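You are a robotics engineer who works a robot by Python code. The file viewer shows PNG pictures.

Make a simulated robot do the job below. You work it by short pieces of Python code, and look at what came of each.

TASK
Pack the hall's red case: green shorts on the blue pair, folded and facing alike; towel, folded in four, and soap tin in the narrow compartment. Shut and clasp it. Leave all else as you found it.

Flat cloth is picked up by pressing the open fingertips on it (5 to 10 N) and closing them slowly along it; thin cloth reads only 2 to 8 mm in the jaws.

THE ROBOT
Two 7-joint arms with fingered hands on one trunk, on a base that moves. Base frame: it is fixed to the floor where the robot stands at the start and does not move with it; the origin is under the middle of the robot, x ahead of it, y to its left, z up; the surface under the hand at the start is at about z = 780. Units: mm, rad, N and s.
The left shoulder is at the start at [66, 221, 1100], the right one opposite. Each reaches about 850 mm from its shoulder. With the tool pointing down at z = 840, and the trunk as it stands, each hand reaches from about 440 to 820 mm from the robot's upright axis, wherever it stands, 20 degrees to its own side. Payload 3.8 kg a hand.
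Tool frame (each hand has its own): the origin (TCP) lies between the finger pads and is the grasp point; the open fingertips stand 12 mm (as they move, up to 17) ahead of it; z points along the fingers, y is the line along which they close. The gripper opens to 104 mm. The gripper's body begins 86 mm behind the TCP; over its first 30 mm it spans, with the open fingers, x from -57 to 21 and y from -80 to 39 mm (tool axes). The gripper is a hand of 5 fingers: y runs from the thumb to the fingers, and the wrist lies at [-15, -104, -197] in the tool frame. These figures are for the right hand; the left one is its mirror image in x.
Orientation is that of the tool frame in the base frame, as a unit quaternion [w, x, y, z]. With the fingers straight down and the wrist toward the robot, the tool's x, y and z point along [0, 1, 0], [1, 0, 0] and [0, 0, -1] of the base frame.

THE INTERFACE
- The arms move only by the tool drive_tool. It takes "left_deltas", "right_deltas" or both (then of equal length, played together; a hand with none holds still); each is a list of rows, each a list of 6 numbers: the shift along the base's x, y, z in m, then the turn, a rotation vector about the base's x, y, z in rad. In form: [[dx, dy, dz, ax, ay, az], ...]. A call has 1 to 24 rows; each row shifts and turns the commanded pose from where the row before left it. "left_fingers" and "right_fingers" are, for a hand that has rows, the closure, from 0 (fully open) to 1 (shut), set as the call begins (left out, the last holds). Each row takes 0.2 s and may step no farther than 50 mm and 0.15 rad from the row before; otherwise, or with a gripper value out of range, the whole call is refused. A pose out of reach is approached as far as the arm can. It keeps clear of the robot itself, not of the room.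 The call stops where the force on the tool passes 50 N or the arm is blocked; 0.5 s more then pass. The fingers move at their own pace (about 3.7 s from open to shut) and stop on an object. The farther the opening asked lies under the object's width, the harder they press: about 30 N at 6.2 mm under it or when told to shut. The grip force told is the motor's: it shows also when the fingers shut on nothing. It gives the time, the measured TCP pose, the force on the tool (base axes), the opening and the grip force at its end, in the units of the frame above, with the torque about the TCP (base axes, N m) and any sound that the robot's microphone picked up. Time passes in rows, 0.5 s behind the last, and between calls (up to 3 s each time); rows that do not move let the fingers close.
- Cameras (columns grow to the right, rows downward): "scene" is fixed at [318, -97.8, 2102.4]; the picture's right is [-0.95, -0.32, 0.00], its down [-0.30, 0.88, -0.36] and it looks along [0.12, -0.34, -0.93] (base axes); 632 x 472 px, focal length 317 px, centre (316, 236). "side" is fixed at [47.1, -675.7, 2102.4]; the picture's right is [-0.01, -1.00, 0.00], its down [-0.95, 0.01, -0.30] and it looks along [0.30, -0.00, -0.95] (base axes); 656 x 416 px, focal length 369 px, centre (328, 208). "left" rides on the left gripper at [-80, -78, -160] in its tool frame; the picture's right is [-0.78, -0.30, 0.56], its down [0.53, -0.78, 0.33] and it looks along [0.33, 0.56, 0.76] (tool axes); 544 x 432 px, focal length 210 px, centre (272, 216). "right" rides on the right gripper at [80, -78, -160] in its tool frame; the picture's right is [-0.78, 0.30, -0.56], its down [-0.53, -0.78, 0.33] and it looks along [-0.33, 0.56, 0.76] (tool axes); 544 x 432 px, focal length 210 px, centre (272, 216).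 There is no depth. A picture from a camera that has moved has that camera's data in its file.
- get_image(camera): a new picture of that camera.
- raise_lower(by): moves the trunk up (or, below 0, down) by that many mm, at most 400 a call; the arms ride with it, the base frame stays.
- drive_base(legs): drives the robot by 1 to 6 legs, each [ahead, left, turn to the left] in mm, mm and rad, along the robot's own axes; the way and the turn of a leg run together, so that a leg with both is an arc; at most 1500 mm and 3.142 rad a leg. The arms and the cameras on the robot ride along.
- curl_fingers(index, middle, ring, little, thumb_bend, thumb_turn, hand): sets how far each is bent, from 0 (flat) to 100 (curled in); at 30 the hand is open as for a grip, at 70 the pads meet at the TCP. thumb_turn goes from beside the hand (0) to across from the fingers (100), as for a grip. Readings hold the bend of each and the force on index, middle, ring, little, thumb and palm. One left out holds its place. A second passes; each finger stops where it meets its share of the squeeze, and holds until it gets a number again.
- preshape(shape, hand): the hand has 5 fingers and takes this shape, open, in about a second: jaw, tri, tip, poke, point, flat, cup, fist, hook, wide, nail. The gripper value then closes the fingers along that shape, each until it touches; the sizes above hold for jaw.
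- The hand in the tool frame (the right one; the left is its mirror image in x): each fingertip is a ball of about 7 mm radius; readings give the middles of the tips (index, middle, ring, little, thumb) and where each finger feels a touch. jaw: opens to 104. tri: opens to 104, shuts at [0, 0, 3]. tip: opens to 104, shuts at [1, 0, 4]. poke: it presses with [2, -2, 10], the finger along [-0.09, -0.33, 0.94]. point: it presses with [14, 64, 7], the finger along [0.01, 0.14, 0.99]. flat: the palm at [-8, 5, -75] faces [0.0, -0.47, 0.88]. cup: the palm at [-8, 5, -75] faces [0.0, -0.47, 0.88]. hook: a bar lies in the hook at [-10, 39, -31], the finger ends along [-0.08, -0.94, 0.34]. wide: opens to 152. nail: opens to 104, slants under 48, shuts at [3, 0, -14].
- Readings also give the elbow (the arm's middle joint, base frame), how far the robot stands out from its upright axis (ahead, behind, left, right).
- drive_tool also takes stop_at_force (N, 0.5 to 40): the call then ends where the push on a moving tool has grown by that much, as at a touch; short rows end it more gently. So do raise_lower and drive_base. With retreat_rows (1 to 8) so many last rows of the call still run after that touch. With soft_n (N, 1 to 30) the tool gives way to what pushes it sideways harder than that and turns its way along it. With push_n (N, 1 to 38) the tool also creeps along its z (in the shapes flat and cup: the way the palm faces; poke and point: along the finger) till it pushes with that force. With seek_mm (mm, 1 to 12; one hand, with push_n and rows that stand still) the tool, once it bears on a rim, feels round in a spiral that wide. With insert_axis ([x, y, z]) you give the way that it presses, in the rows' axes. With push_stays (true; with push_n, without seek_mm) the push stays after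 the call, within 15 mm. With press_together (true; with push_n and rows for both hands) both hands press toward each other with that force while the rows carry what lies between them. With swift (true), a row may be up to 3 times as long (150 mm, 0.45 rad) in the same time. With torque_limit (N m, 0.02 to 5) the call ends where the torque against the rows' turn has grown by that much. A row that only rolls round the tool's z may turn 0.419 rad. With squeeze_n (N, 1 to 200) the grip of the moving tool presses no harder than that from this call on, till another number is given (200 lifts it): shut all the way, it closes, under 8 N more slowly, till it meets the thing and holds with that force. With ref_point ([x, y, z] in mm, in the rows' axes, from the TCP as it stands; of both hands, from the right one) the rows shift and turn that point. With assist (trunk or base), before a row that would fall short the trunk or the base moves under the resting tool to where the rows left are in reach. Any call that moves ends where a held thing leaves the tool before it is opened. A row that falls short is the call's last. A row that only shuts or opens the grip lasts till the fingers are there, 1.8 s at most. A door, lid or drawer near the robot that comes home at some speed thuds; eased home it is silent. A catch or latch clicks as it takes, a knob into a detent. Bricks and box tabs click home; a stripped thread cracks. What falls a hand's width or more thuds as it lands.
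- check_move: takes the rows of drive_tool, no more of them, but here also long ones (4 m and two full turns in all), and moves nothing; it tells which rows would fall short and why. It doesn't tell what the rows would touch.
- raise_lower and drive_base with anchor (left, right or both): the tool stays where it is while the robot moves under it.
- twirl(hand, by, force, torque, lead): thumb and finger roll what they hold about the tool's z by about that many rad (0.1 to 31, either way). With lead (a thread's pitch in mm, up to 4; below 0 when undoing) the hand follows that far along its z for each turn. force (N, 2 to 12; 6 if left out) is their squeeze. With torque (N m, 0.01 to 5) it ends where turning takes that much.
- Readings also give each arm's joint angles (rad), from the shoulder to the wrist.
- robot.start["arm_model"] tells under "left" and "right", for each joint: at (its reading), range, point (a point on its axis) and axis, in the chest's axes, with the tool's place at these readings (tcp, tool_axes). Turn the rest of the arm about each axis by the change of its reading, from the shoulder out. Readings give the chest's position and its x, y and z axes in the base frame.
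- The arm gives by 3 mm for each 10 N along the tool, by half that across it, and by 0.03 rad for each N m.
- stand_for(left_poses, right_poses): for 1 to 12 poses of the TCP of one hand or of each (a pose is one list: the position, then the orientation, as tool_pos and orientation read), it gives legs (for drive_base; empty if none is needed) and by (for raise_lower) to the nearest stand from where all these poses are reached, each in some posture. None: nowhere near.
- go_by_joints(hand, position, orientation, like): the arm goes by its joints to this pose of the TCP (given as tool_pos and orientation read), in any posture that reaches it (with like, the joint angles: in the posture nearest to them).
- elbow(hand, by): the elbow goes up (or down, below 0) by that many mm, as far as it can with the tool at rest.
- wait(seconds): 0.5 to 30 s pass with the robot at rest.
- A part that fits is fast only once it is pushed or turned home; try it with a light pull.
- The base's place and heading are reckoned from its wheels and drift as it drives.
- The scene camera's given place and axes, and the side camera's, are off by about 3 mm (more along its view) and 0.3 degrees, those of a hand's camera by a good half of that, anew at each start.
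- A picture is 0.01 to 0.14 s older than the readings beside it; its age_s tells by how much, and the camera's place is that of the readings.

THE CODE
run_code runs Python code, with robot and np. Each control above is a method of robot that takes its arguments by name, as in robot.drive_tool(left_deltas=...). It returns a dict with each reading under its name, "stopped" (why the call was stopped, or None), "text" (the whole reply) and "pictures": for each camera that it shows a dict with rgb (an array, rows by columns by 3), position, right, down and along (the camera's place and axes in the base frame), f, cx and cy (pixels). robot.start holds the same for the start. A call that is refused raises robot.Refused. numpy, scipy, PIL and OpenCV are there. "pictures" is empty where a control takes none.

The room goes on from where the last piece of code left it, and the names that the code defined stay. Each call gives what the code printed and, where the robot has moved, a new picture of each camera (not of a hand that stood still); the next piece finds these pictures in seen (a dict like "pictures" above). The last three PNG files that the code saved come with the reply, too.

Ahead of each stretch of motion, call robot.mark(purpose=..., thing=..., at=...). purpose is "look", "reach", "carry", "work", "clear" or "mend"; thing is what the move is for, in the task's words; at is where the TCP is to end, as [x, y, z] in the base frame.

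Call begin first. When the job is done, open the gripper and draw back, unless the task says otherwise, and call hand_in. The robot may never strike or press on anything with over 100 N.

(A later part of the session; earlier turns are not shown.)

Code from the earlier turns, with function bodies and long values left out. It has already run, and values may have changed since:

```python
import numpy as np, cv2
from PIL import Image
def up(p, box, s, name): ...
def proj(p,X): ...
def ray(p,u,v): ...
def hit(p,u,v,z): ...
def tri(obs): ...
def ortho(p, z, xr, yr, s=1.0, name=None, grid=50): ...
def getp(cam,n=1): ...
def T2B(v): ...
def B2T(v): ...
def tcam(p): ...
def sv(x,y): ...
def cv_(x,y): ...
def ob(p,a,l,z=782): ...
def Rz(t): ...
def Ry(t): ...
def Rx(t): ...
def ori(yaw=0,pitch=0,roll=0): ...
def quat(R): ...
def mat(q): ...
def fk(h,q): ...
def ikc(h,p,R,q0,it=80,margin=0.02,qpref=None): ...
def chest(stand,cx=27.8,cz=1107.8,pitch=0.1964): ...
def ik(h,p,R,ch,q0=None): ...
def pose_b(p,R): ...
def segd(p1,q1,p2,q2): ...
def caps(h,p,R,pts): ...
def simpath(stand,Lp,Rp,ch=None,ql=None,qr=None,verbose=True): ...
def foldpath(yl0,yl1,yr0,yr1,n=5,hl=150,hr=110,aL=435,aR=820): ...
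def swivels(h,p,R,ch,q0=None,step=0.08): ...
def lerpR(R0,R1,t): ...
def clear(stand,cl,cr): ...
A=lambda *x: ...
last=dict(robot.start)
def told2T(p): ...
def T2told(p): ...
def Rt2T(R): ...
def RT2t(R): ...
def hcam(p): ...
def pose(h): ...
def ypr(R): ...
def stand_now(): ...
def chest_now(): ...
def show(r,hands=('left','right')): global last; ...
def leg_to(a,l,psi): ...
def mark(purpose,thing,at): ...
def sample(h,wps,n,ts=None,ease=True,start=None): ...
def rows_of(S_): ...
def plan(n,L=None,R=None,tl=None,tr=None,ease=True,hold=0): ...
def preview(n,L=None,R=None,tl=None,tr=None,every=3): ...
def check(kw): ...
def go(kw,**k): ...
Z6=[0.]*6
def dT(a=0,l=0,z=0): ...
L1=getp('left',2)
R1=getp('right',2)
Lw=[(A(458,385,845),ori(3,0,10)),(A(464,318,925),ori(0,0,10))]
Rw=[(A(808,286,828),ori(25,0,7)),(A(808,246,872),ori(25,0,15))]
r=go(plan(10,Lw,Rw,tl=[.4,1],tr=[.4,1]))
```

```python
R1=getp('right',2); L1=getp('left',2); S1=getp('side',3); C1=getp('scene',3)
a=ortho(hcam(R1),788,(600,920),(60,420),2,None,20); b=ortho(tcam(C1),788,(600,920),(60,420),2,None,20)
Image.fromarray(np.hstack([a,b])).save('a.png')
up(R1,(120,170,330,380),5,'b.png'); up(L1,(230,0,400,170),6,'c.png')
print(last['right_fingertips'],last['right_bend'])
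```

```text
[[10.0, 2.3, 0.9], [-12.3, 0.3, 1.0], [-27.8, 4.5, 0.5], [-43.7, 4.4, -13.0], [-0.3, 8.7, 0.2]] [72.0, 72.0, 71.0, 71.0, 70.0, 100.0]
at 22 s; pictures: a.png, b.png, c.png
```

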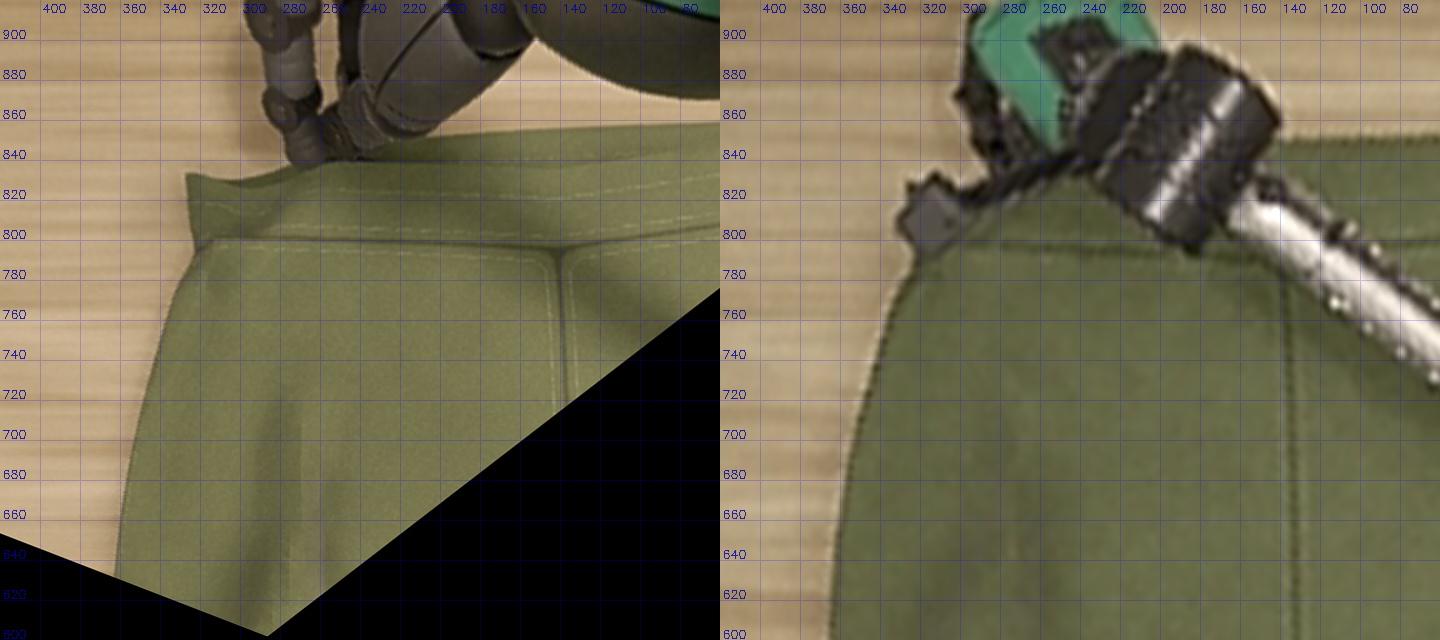

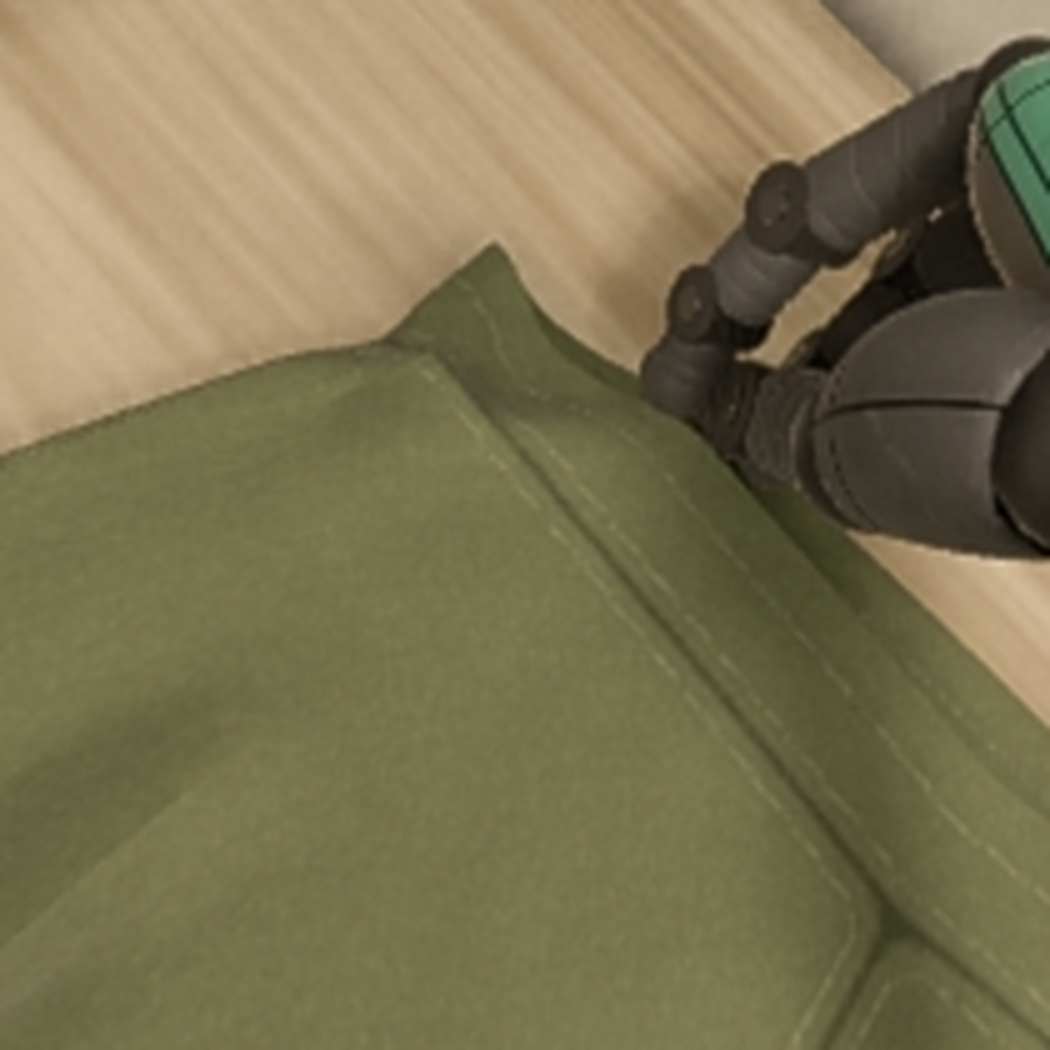

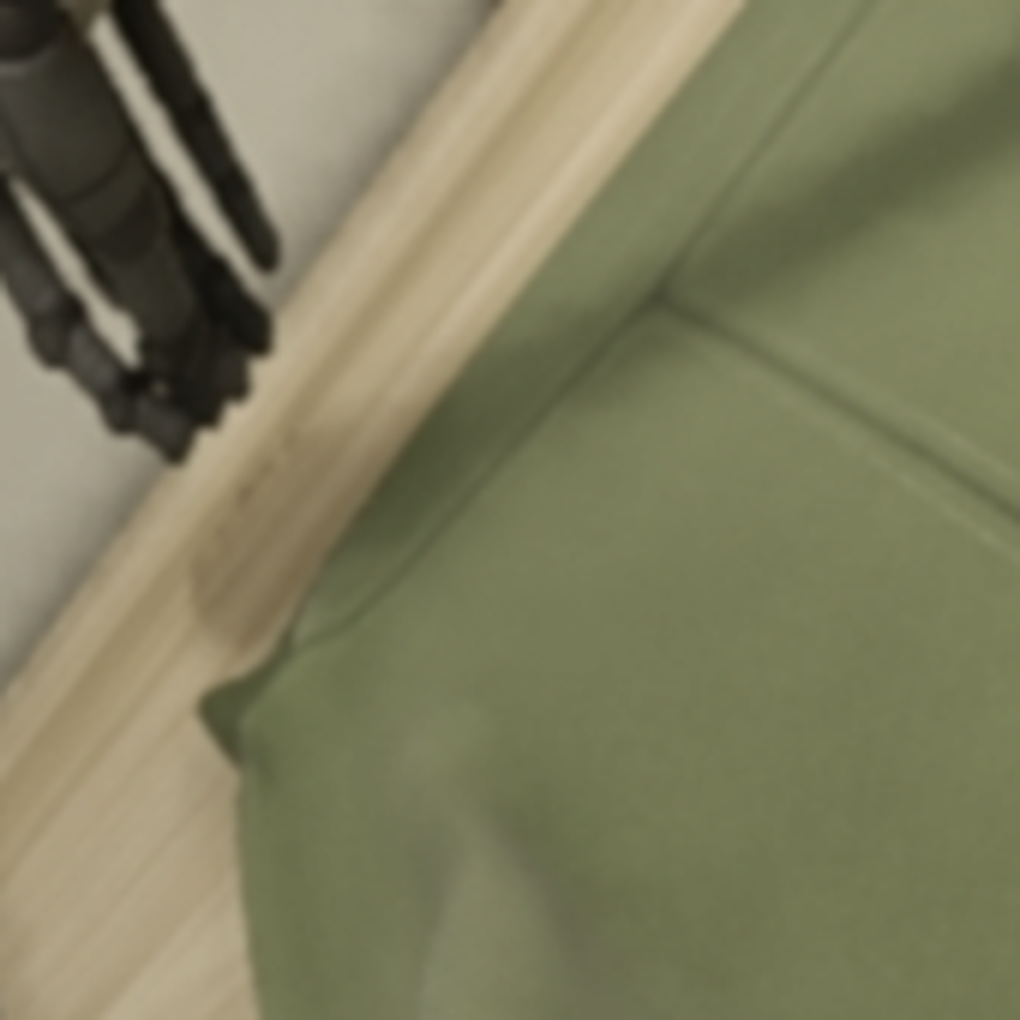

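```python
Rw=[(A(772,282,850),ori(17,0,5)),(A(765,288,808),ori(15,0,2))]
mark('mend','green shorts',[765,288,795])
r=go(plan(14,None,Rw,tr=[.6,1]),right_fingers=0.22)
print(last['right_fingertips'])
r=go(dict(right_deltas=[dT(0,0,-4)]*2+[Z6]*5),push_n=8)
print(last['right_fingertips'])
```

```text
t 25.4 stopped: None | stand [105.6 -85.6  49.5] chest [ 125.  -64. 1108.] pitch 0.197 travel [-183.0, 274.0]
  left [464.4 317.8 922.7] ypr [ 0.2 -0.6  9.9] F [ 0.3 -0.  -0.5] gap 0.0 grip 29.8 ff [0.0, 0.0, 0.1, 0.0, 0.1, 0.1] elb [ 84. 339. 949.] q [ 1.13  0.32 -0.79  1.84  0.75 -1.57  0.1 ]
  right [764.3 288.3 807.6] ypr [15.1  0.1  2.5] F [ 0.1  0.  -0.1] gap 81.9 grip 0.0 ff [0.0, 0.0, 0.0, 0.1, 0.0, 0.0] elb [535. -57. 946.] q [ 1.1   0.35 -0.58  1.14  0.18 -1.39  0.93]
  + right joints allow a turn about the tool's z of [0.698, -1.571]
[[6.5, 47.4, 3.2], [-10.6, 47.6, 3.9], [-27.7, 48.0, 0.0], [-43.2, 49.2, -14.6], [0.2, -49.0, 2.9]]
t 27.4 stopped: None | stand [105.6 -85.6  49.5] chest [ 123.  -65. 1108.] pitch 0.195 travel [-183.0, 274.0]
  left [463.3 317.2 923.1] ypr [ 0.2 -0.4  9.9] F [ 0.5 -0.1 -0.6] gap 0.0 grip 29.9 ff [0.1, 0.0, 0.0, 0.1, 0.1, 0.1] elb [ 84. 339. 949.] q [ 1.13  0.32 -0.79  1.84  0.75 -1.57  0.1 ]
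  right [764.1 289.3 796.7] ypr [15.1  0.9  2. ] F [-0.6 -0.6  8.3] gap 81.9 grip 0.0 ff [0.0, 0.0, 0.0, 0.0, 0.0, 0.1] elb [531. -56. 943.] q [ 1.09  0.34 -0.59  1.12  0.16 -1.36  0.94]
  + left_mean force [0.43, -0.19, -0.66]
  + right_mean force [-0.45, -0.31, 7.98]
  + right joints allow a turn about the tool's z of [0.698, -1.571]
[[6.2, 47.2, 4.3], [-10.6, 47.6, 3.9], [-27.7, 48.0, 0.0], [-43.2, 49.2, -14.6], [0.2, -49.0, 2.9]]
at 27 s; pictures: scene, right, side
```

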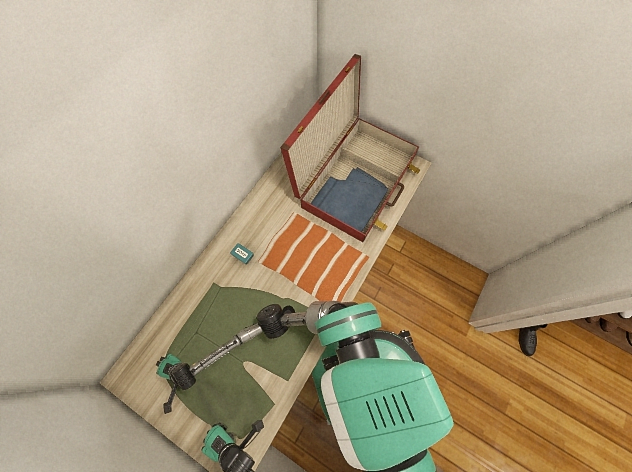

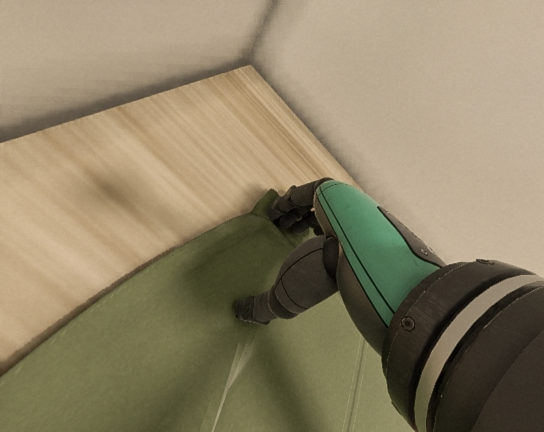

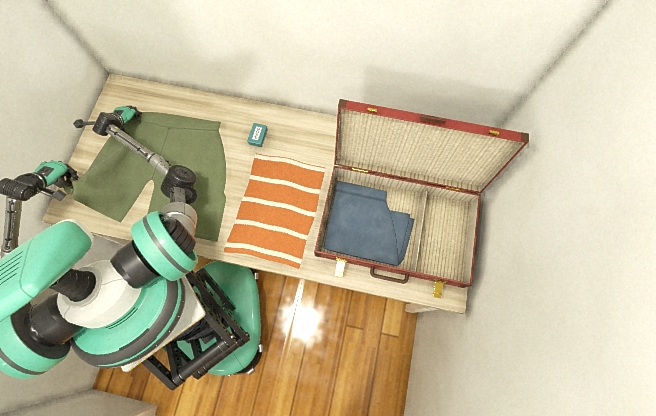

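```python
r=go(dict(right_deltas=[Z6]*10),push_n=8,right_fingers=1,squeeze_n=15)
print(last['right_fingertips'],last['right_bend'])
up(getp('right',2),(170,160,370,360),5,'b.png')
```

```text
t 34.2 stopped: None | stand [105.6 -85.6  49.5] chest [ 123.  -65. 1108.] pitch 0.195 travel [-183.0, 274.0]
  left [463.  317.2 923. ] ypr [ 0.2 -0.4  9.9] F [ 1.2 -0.1 -0.9] gap 0.0 grip 30.4 ff [0.1, 0.1, 0.0, 0.0, 0.0, 0.1] elb [ 83. 339. 949.] q [ 1.13  0.32 -0.79  1.84  0.75 -1.57  0.1 ]
  right [763.7 289.2 797.2] ypr [14.8  0.   2.3] F [-1.6 -0.4  8.1] gap 0.0 grip 15.3 ff [0.0, 0.0, 0.0, 0.1, 0.0, 0.0] elb [531. -54. 944.] q [ 1.09  0.34 -0.58  1.11  0.17 -1.37  0.94]
  + left_mean force [1.03, -0.28, -0.96]
  + right_mean force [-1.76, -0.52, 8.04]
  + right joints allow a turn about the tool's z of [0.698, -1.571]
[[9.3, -1.3, 2.6], [-12.5, 1.9, 4.1], [-28.6, 0.4, 0.9], [-43.4, 34.9, -11.8], [1.1, -17.3, 3.1]] [71.0, 71.0, 72.0, 51.0, 64.0, 100.0]
at 34 s; pictures: scene, right, side, b.png
```

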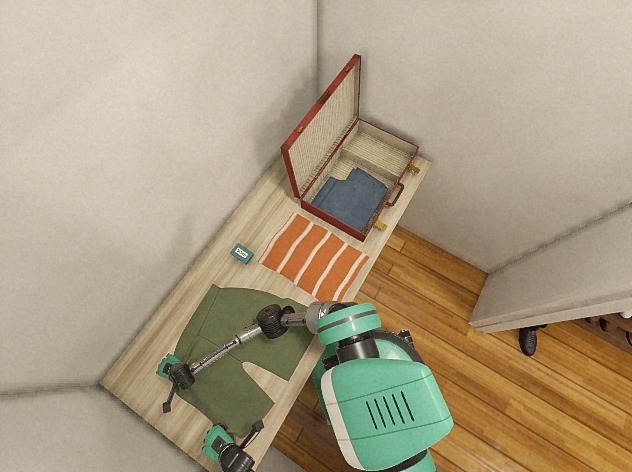

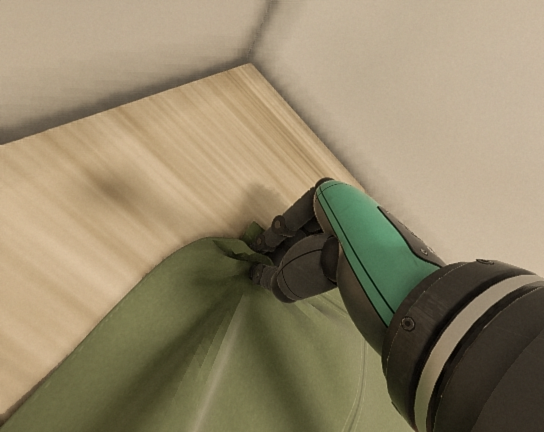

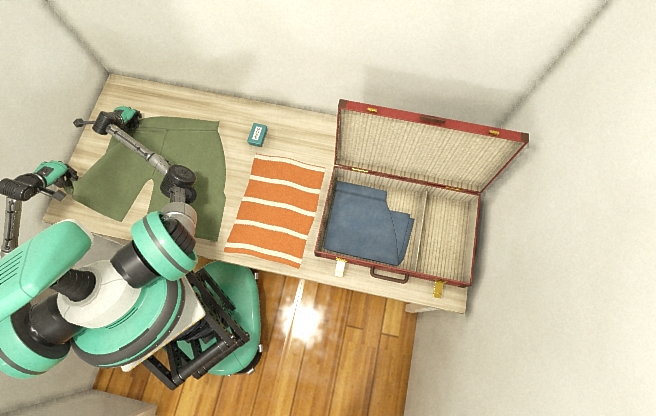

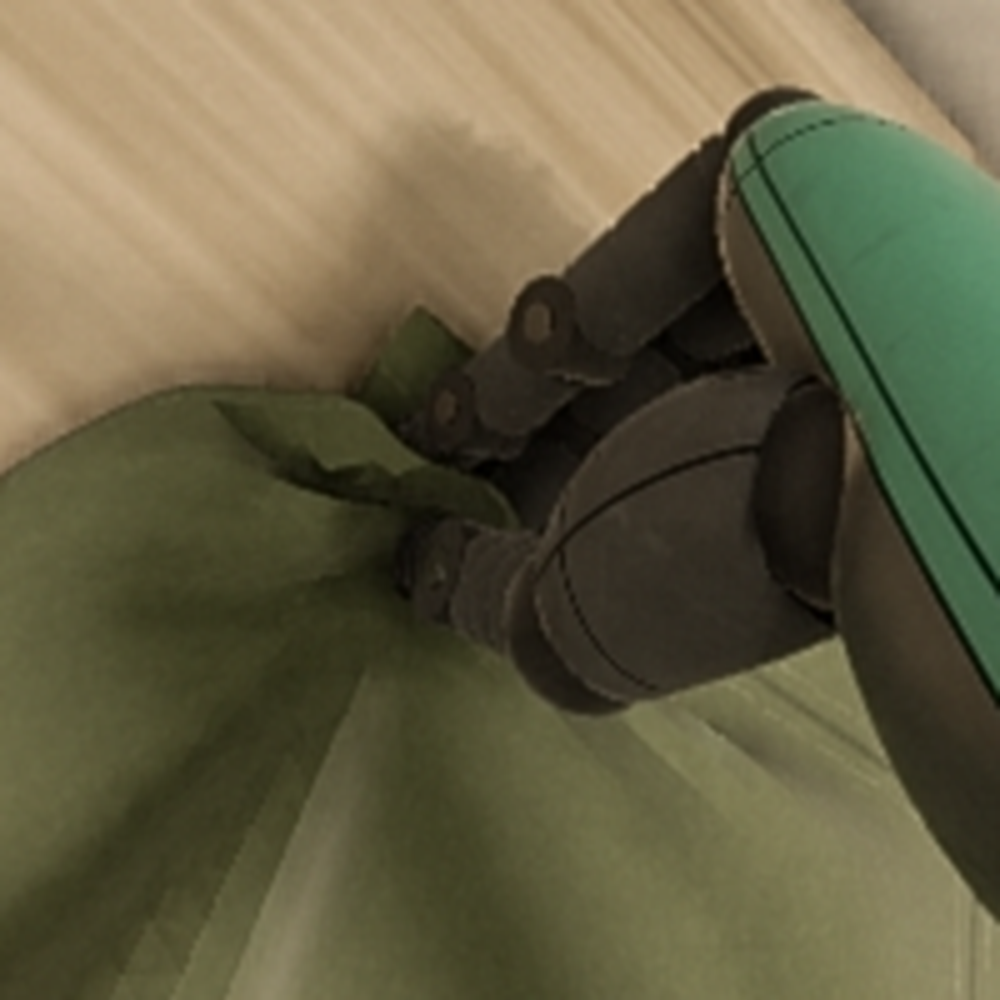

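```python
Lw=[(A(478,312,925),ori(0,0,10))]
Rw=[(A(766,281,830),ori(15,0,5)),(A(772,246,870),ori(15,0,13))]
mark('work','green shorts',Rw[-1][0])
r=go(plan(8,Lw,Rw,tr=[.4,1]))
print(last['right_fingertips'],last['left_fingertips'])
ortho(tcam(getp('side',2)),782,(300,1000),(-250,500),1.3,'c.png',50)
```

```text
t 36.3 stopped: None | stand [105.6 -85.6  49.5] chest [ 124.  -65. 1108.] pitch 0.197 travel [-183.0, 274.0]
  left [479.1 312.5 924.6] ypr [-0.2  0.1  9.7] F [ 0.1 -0.1 -0.6] gap 0.0 grip 29.7 ff [0.0, 0.0, 0.0, 0.0, 0.0, 0.0] elb [ 95. 335. 952.] q [ 1.15  0.29 -0.81  1.79  0.74 -1.55  0.09]
  right [772.7 244.9 865. ] ypr [15.   0.  12.8] F [-0.4  0.2 -0.6] gap 0.0 grip 15.2 ff [0.1, 0.1, 0.0, 0.0, 0.0, 0.0] elb [ 548. -111.  933.] q [ 0.97  0.5  -0.39  1.44  0.33 -1.45  0.91]
  + left joints allow a turn about the tool's z of [2.094, -1.222]
  + right joints allow a turn about the tool's z of [1.396, -1.745]
[[9.3, -1.3, 2.6], [-12.5, 1.9, 4.1], [-28.6, 0.4, 0.9], [-42.9, 30.4, -11.9], [0.9, -15.7, 3.3]] [[-11.7, 8.0, 2.5], [11.1, 3.9, 5.3], [26.7, -0.9, 1.0], [41.7, 0.8, -13.1], [-1.6, -4.8, 2.3]]
at 36 s; pictures: scene, right, left, side, c.png
```

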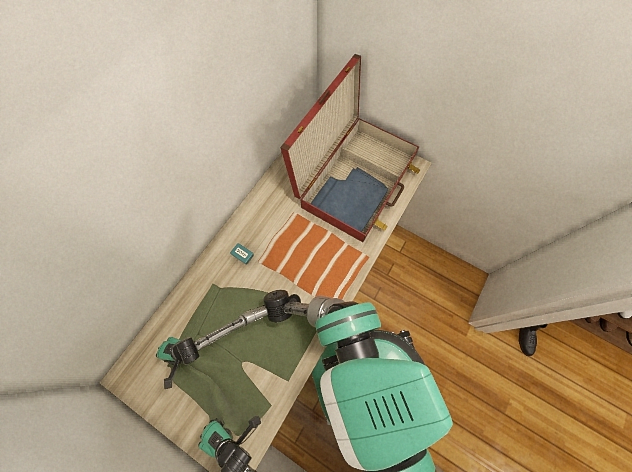

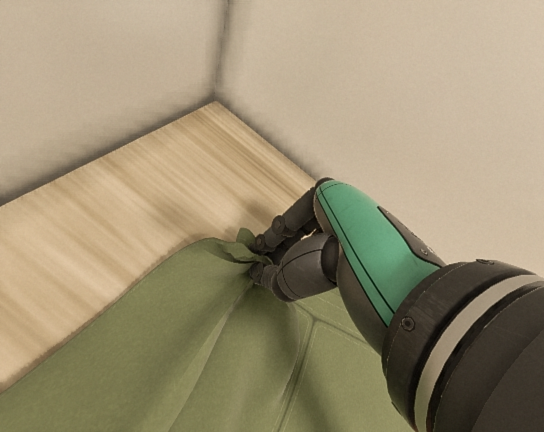

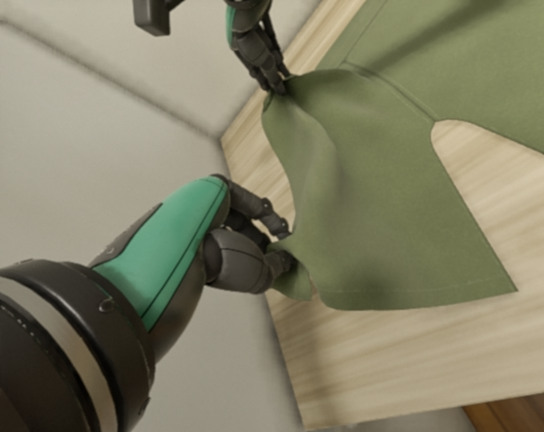

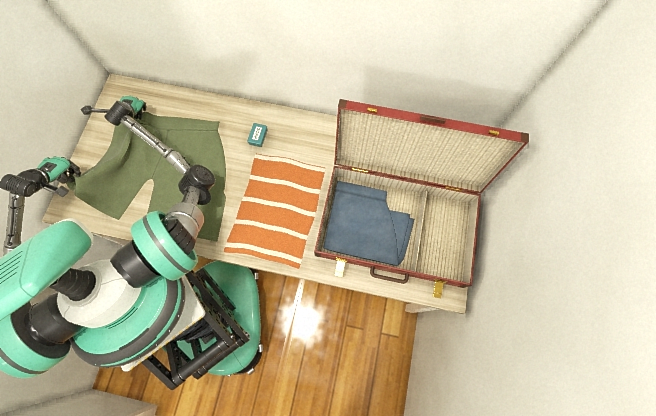

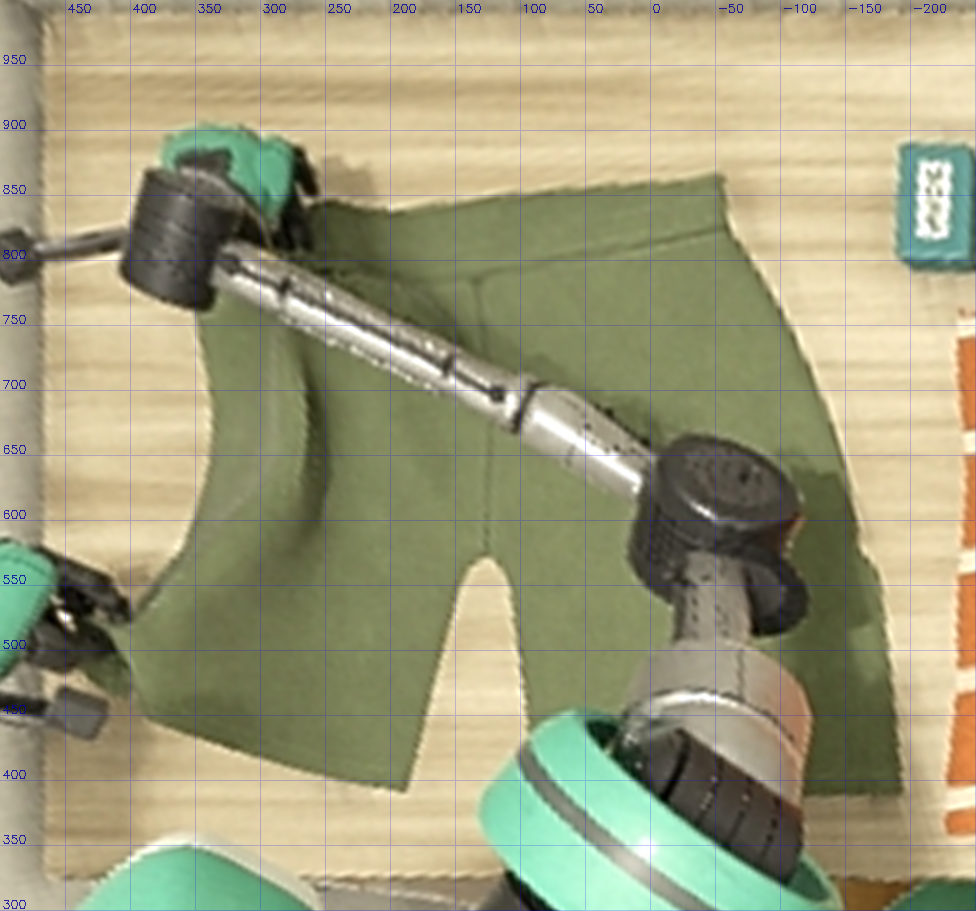

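```python
a0,l0,p0=stand_now()
mark('work','green shorts',[772,20,865])
r=show(robot.drive_base(legs=[leg_to(a0-3,l0-225,p0)]))
ortho(tcam(getp('scene',2)),782,(300,1000),(-300,400),1.3,'c.png',50)
```

```text
t 38.9 stopped: None | stand [ 104.4 -313.6   48.7] chest [ 122. -288. 1108.] pitch 0.197 travel [-183.0, 274.0]
  left [479.1  86.8 924.2] ypr [-0.8  0.2 10.1] F [ 0.3  0.1 -0.5] gap 0.0 grip 29.9 ff [0.1, 0.1, 0.0, 0.1, 0.0, 0.0] elb [ 95. 112. 951.] q [ 1.15  0.29 -0.81  1.8   0.73 -1.55  0.09]
  right [772.   17.3 864.8] ypr [14.7 -0.  12.6] F [-0.   0.1 -0.3] gap 0.0 grip 14.3 ff [0.0, 0.0, 0.1, 0.1, 0.0, 0.0] elb [ 546. -337.  933.] q [ 0.97  0.5  -0.39  1.44  0.33 -1.45  0.91]
at 39 s; pictures: scene, right, left, side, c.png
```

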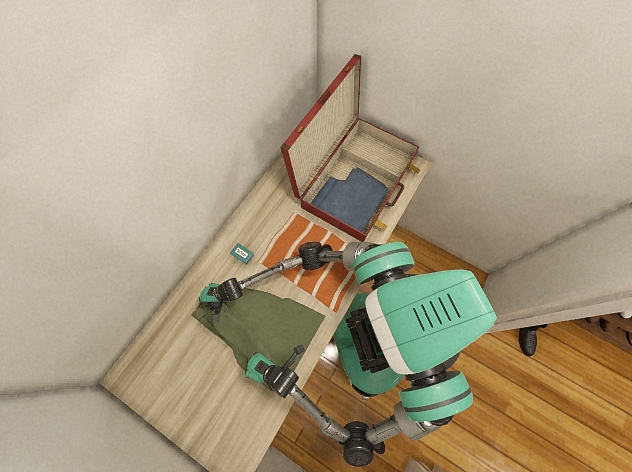

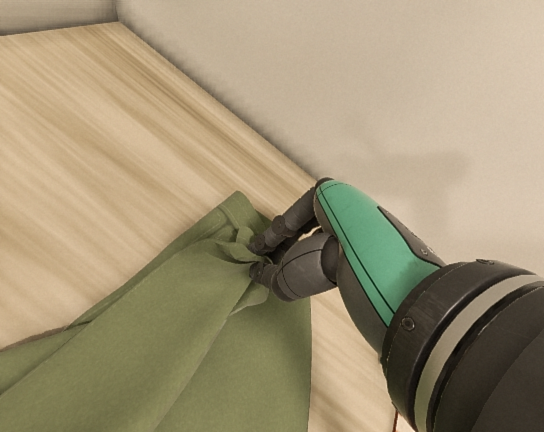

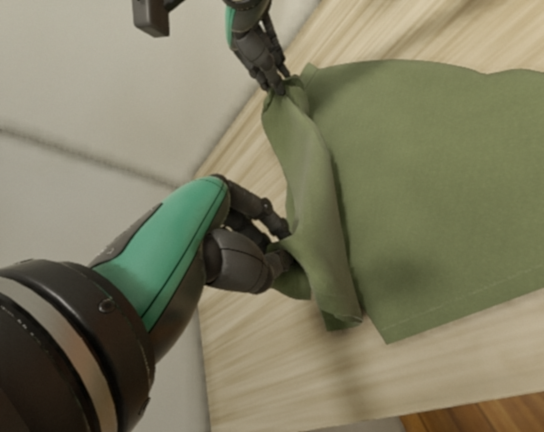

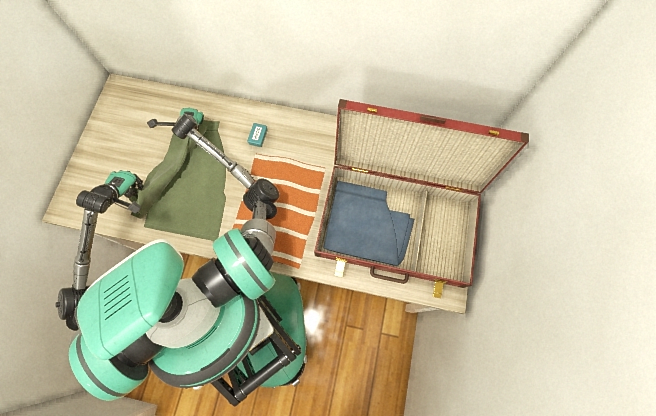

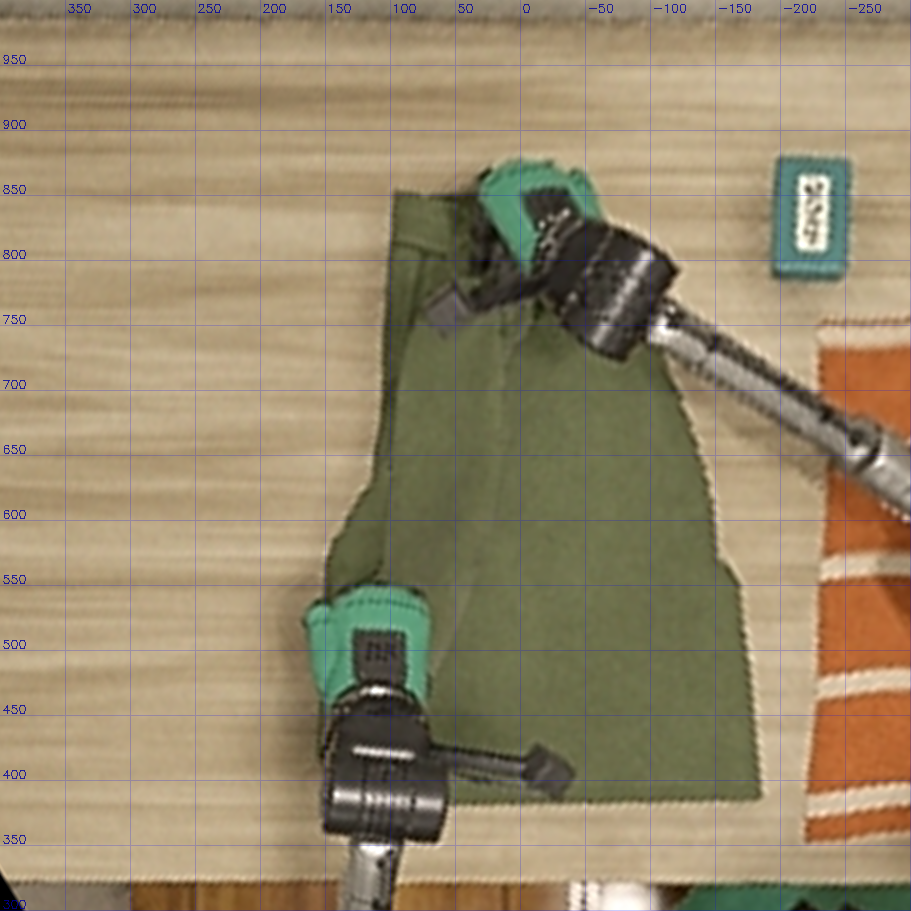

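```python
R1=getp('right',2); L1=getp('left',2); S1=getp('side',3)
ortho(tcam(S1),782,(300,1000),(-300,400),1.4,'a.png',50)
up(R1,(60,160,360,432),4,'b.png'); up(L1,(220,30,480,370),3,'c.png')
```

```text
at 39 s; pictures: a.png, b.png, c.png
```

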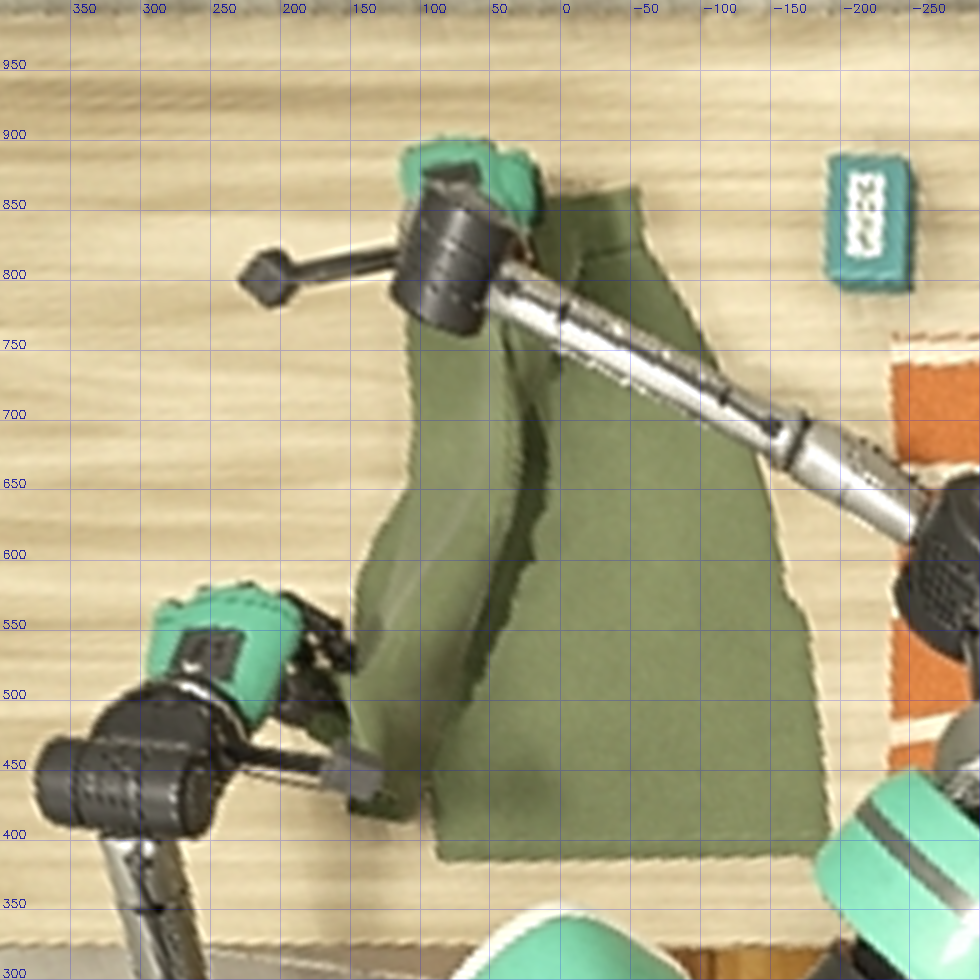

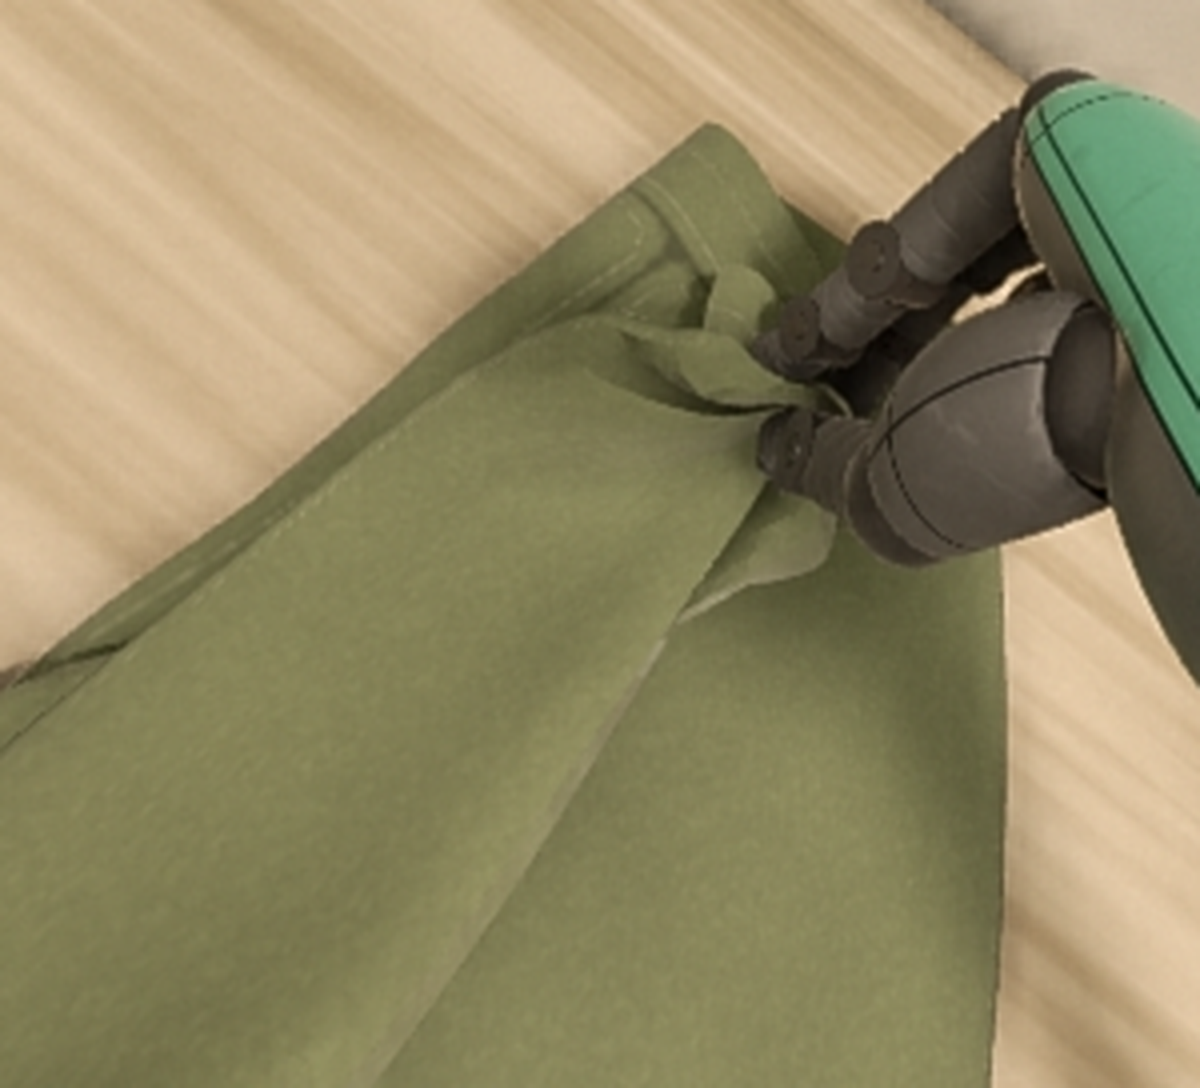

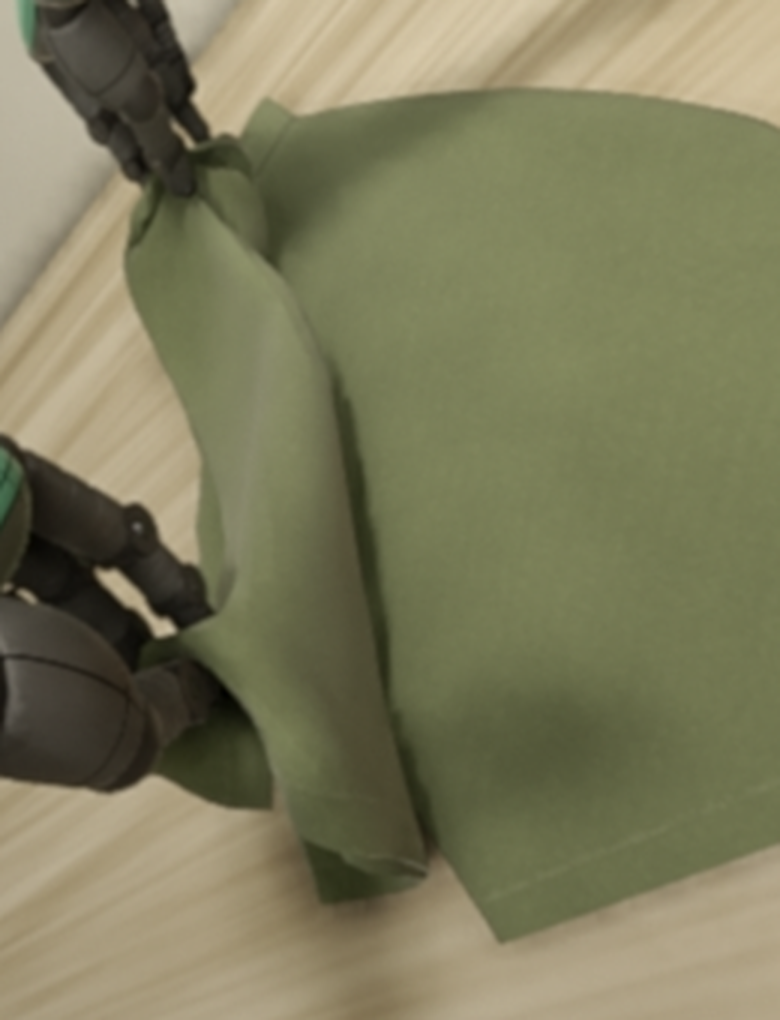

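```python
Lw=[(A(468,80,1010),ori(-5,0,15)),(A(464,-50,915),ori(-15,0,20)),(A(460,-165,812),ori(-25,0,25))]
Rw=[(A(782,98,922),ori(12,0,35)),(A(785,35,885),ori(10,0,50)),(A(788,-30,842),ori(8,0,62))]
preview(21,Lw,Rw,tl=[1/3,2/3,1],tr=[1/3,2/3,1]); check(plan(21,Lw,Rw,tl=[1/3,2/3,1],tr=[1/3,2/3,1]))
```

```text
[475.  86. 968.] [776.  57. 892.] err 0 0 elb [108. 119. 972.] [ 544. -311.  943.] {'arms': (147, 'fing', 'cam'), 'wallL': (292, 'elbow'), 'wallR': (654, 'upper'), 'table': (91, 'elbow'), 'torso': (221, 'elbow')} 
     [ 1.23  0.27 -0.78  1.8   0.77 -1.63  0.09] [ 1.05  0.43 -0.37  1.35  0.34 -1.38  0.94]
[ 470.   83. 1004.] [780.  91. 917.] err 0 0 elb [117. 123. 991.] [ 540. -294.  949.] {'arms': (158, 'fing', 'cam'), 'wallL': (288, 'elbow'), 'wallR': (654, 'upper'), 'table': (97, 'elbow'), 'torso': (224, 'elbow')} 
     [ 1.3   0.25 -0.76  1.81  0.81 -1.69  0.07] [ 1.09  0.38 -0.32  1.28  0.37 -1.28  0.99]
[ 467.   65. 1001.] [783.  92. 919.] err 0 0 elb [117. 122. 988.] [ 534. -309.  931.] {'arms': (167, 'fing', 'wrist'), 'wallL': (289, 'elbow'), 'wallR': (654, 'upper'), 'table': (79, 'elbow'), 'torso': (217, 'elbow')} 
     [ 1.3   0.25 -0.79  1.87  0.8  -1.7   0.05] [ 1.    0.39 -0.25  1.34  0.41 -1.16  1.04]
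[465. -16. 942.] [784.  52. 896.] err 0 0 elb [117. 102. 953.] [ 519. -357.  896.] {'arms': (158, 'fing', 'wrist'), 'wallL': (309, 'elbow'), 'wallR': (654, 'upper'), 'table': (44, 'elbow'), 'torso': (156, 'cam')} 
     [ 1.18  0.22 -0.96  2.03  0.66 -1.65  0.13] [ 0.78  0.45 -0.13  1.5   0.51 -1.04  1.05]
[463. -83. 888.] [786.  17. 874.] err 0 0 elb [119.  81. 928.] [ 501. -397.  874.] {'arms': (142, 'fing', 'fore'), 'wallL': (330, 'elbow'), 'wallR': (639, 'elbow'), 'table': (22, 'elbow'), 'torso': (112, 'cam')} 
     [ 1.1   0.17 -1.15  2.08  0.5  -1.58  0.19] [ 0.6   0.49 -0.02  1.58  0.61 -0.9   1.03]
[ 461. -132.  843.] [787. -10. 855.] err 0 0 elb [121.  62. 911.] [ 484. -425.  862.] {'arms': (118, 'cam', 'upper'), 'wallL': (349, 'elbow'), 'wallR': (611, 'elbow'), 'table': (10, 'elbow'), 'torso': (84, 'cam')} 
     [ 1.04  0.13 -1.31  2.07  0.36 -1.52  0.22] [ 0.46  0.5   0.06  1.62  0.72 -0.78  0.99]
[ 460. -165.  812.] [788. -30. 842.] err 0 0 elb [123.  48. 900.] [ 472. -443.  856.] {'arms': (109, 'cam', 'upper'), 'wallL': (363, 'elbow'), 'wallR': (593, 'elbow'), 'table': (4, 'elbow'), 'torso': (69, 'cam')} 
     [ 1.    0.09 -1.42  2.04  0.27 -1.46  0.24] [ 0.38  0.51  0.1   1.62  0.81 -0.7   0.93]
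check: every row is in reach
left fingertips at the last pose, as now bent (base frame): [[412.0, -266.0, 805.0], [421.0, -247.0, 813.0], [425.0, -234.0, 823.0], [431.0, -229.0, 842.0], [406.0, -252.0, 810.0]]
right fingertips at the last pose, as now bent (base frame): [[760.0, -187.0, 850.0], [762.0, -196.0, 831.0], [760.0, -207.0, 817.0], [781.0, -227.0, 810.0], [745.0, -191.0, 841.0]]
at 39 s; pictures: scene, side
```

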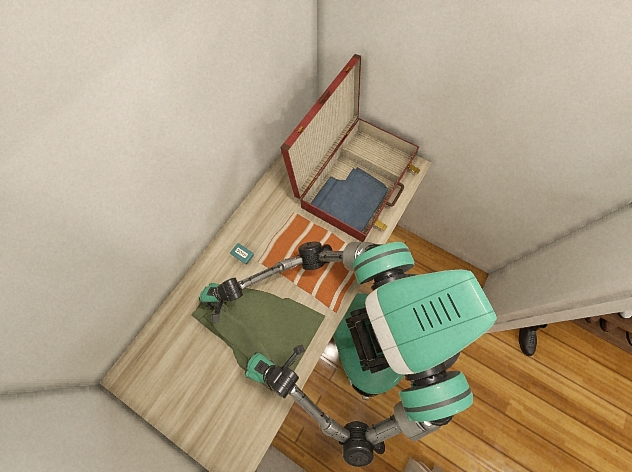

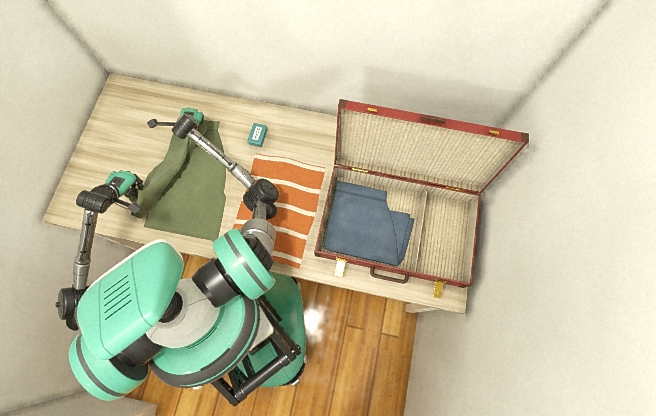

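```python
Lw=[(A(468,80,1010),ori(-5,0,15))]
Rw=[(A(782,98,922),ori(12,0,35))]
mark('work','green shorts',Rw[-1][0])
r=go(plan(8,Lw,Rw))
R1=getp('right',2); L1=getp('left',2); S1=getp('side',3)
a=ortho(tcam(S1),782,(300,1000),(-300,400),1.1,None,50); b=ortho(tcam(getp('scene',3)),782,(300,1000),(-300,400),1.1,None,50)
Image.fromarray(np.hstack([a,b])).save('a.png')
```

```text
t 41.1 stopped: None | stand [ 104.4 -313.6   48.7] chest [ 122. -288. 1108.] pitch 0.197 travel [-183.0, 274.0]
  left [ 468.1   79.9 1009.8] ypr [-4.5  0.  14.7] F [ 1.2  0.1 -0.9] gap 0.0 grip 30.2 ff [0.1, 0.0, 0.1, 0.1, 0.0, 0.0] elb [118. 123. 994.] q [ 1.32  0.25 -0.76  1.82  0.81 -1.71  0.05]
  right [782.   97.8 922.4] ypr [11.7  0.2 35.1] F [-1.  -0.2  0. ] gap 0.0 grip 14.3 ff [0.0, 0.1, 0.0, 0.0, 0.0, 0.0] elb [ 536. -296.  942.] q [ 1.06  0.36 -0.28  1.3   0.38 -1.22  1.02]
  + left joints allow a turn about the tool's z of [2.094, -2.967]
  + right joints allow a turn about the tool's z of [1.047, -1.571]
at 41 s; pictures: scene, right, left, side, a.png
```

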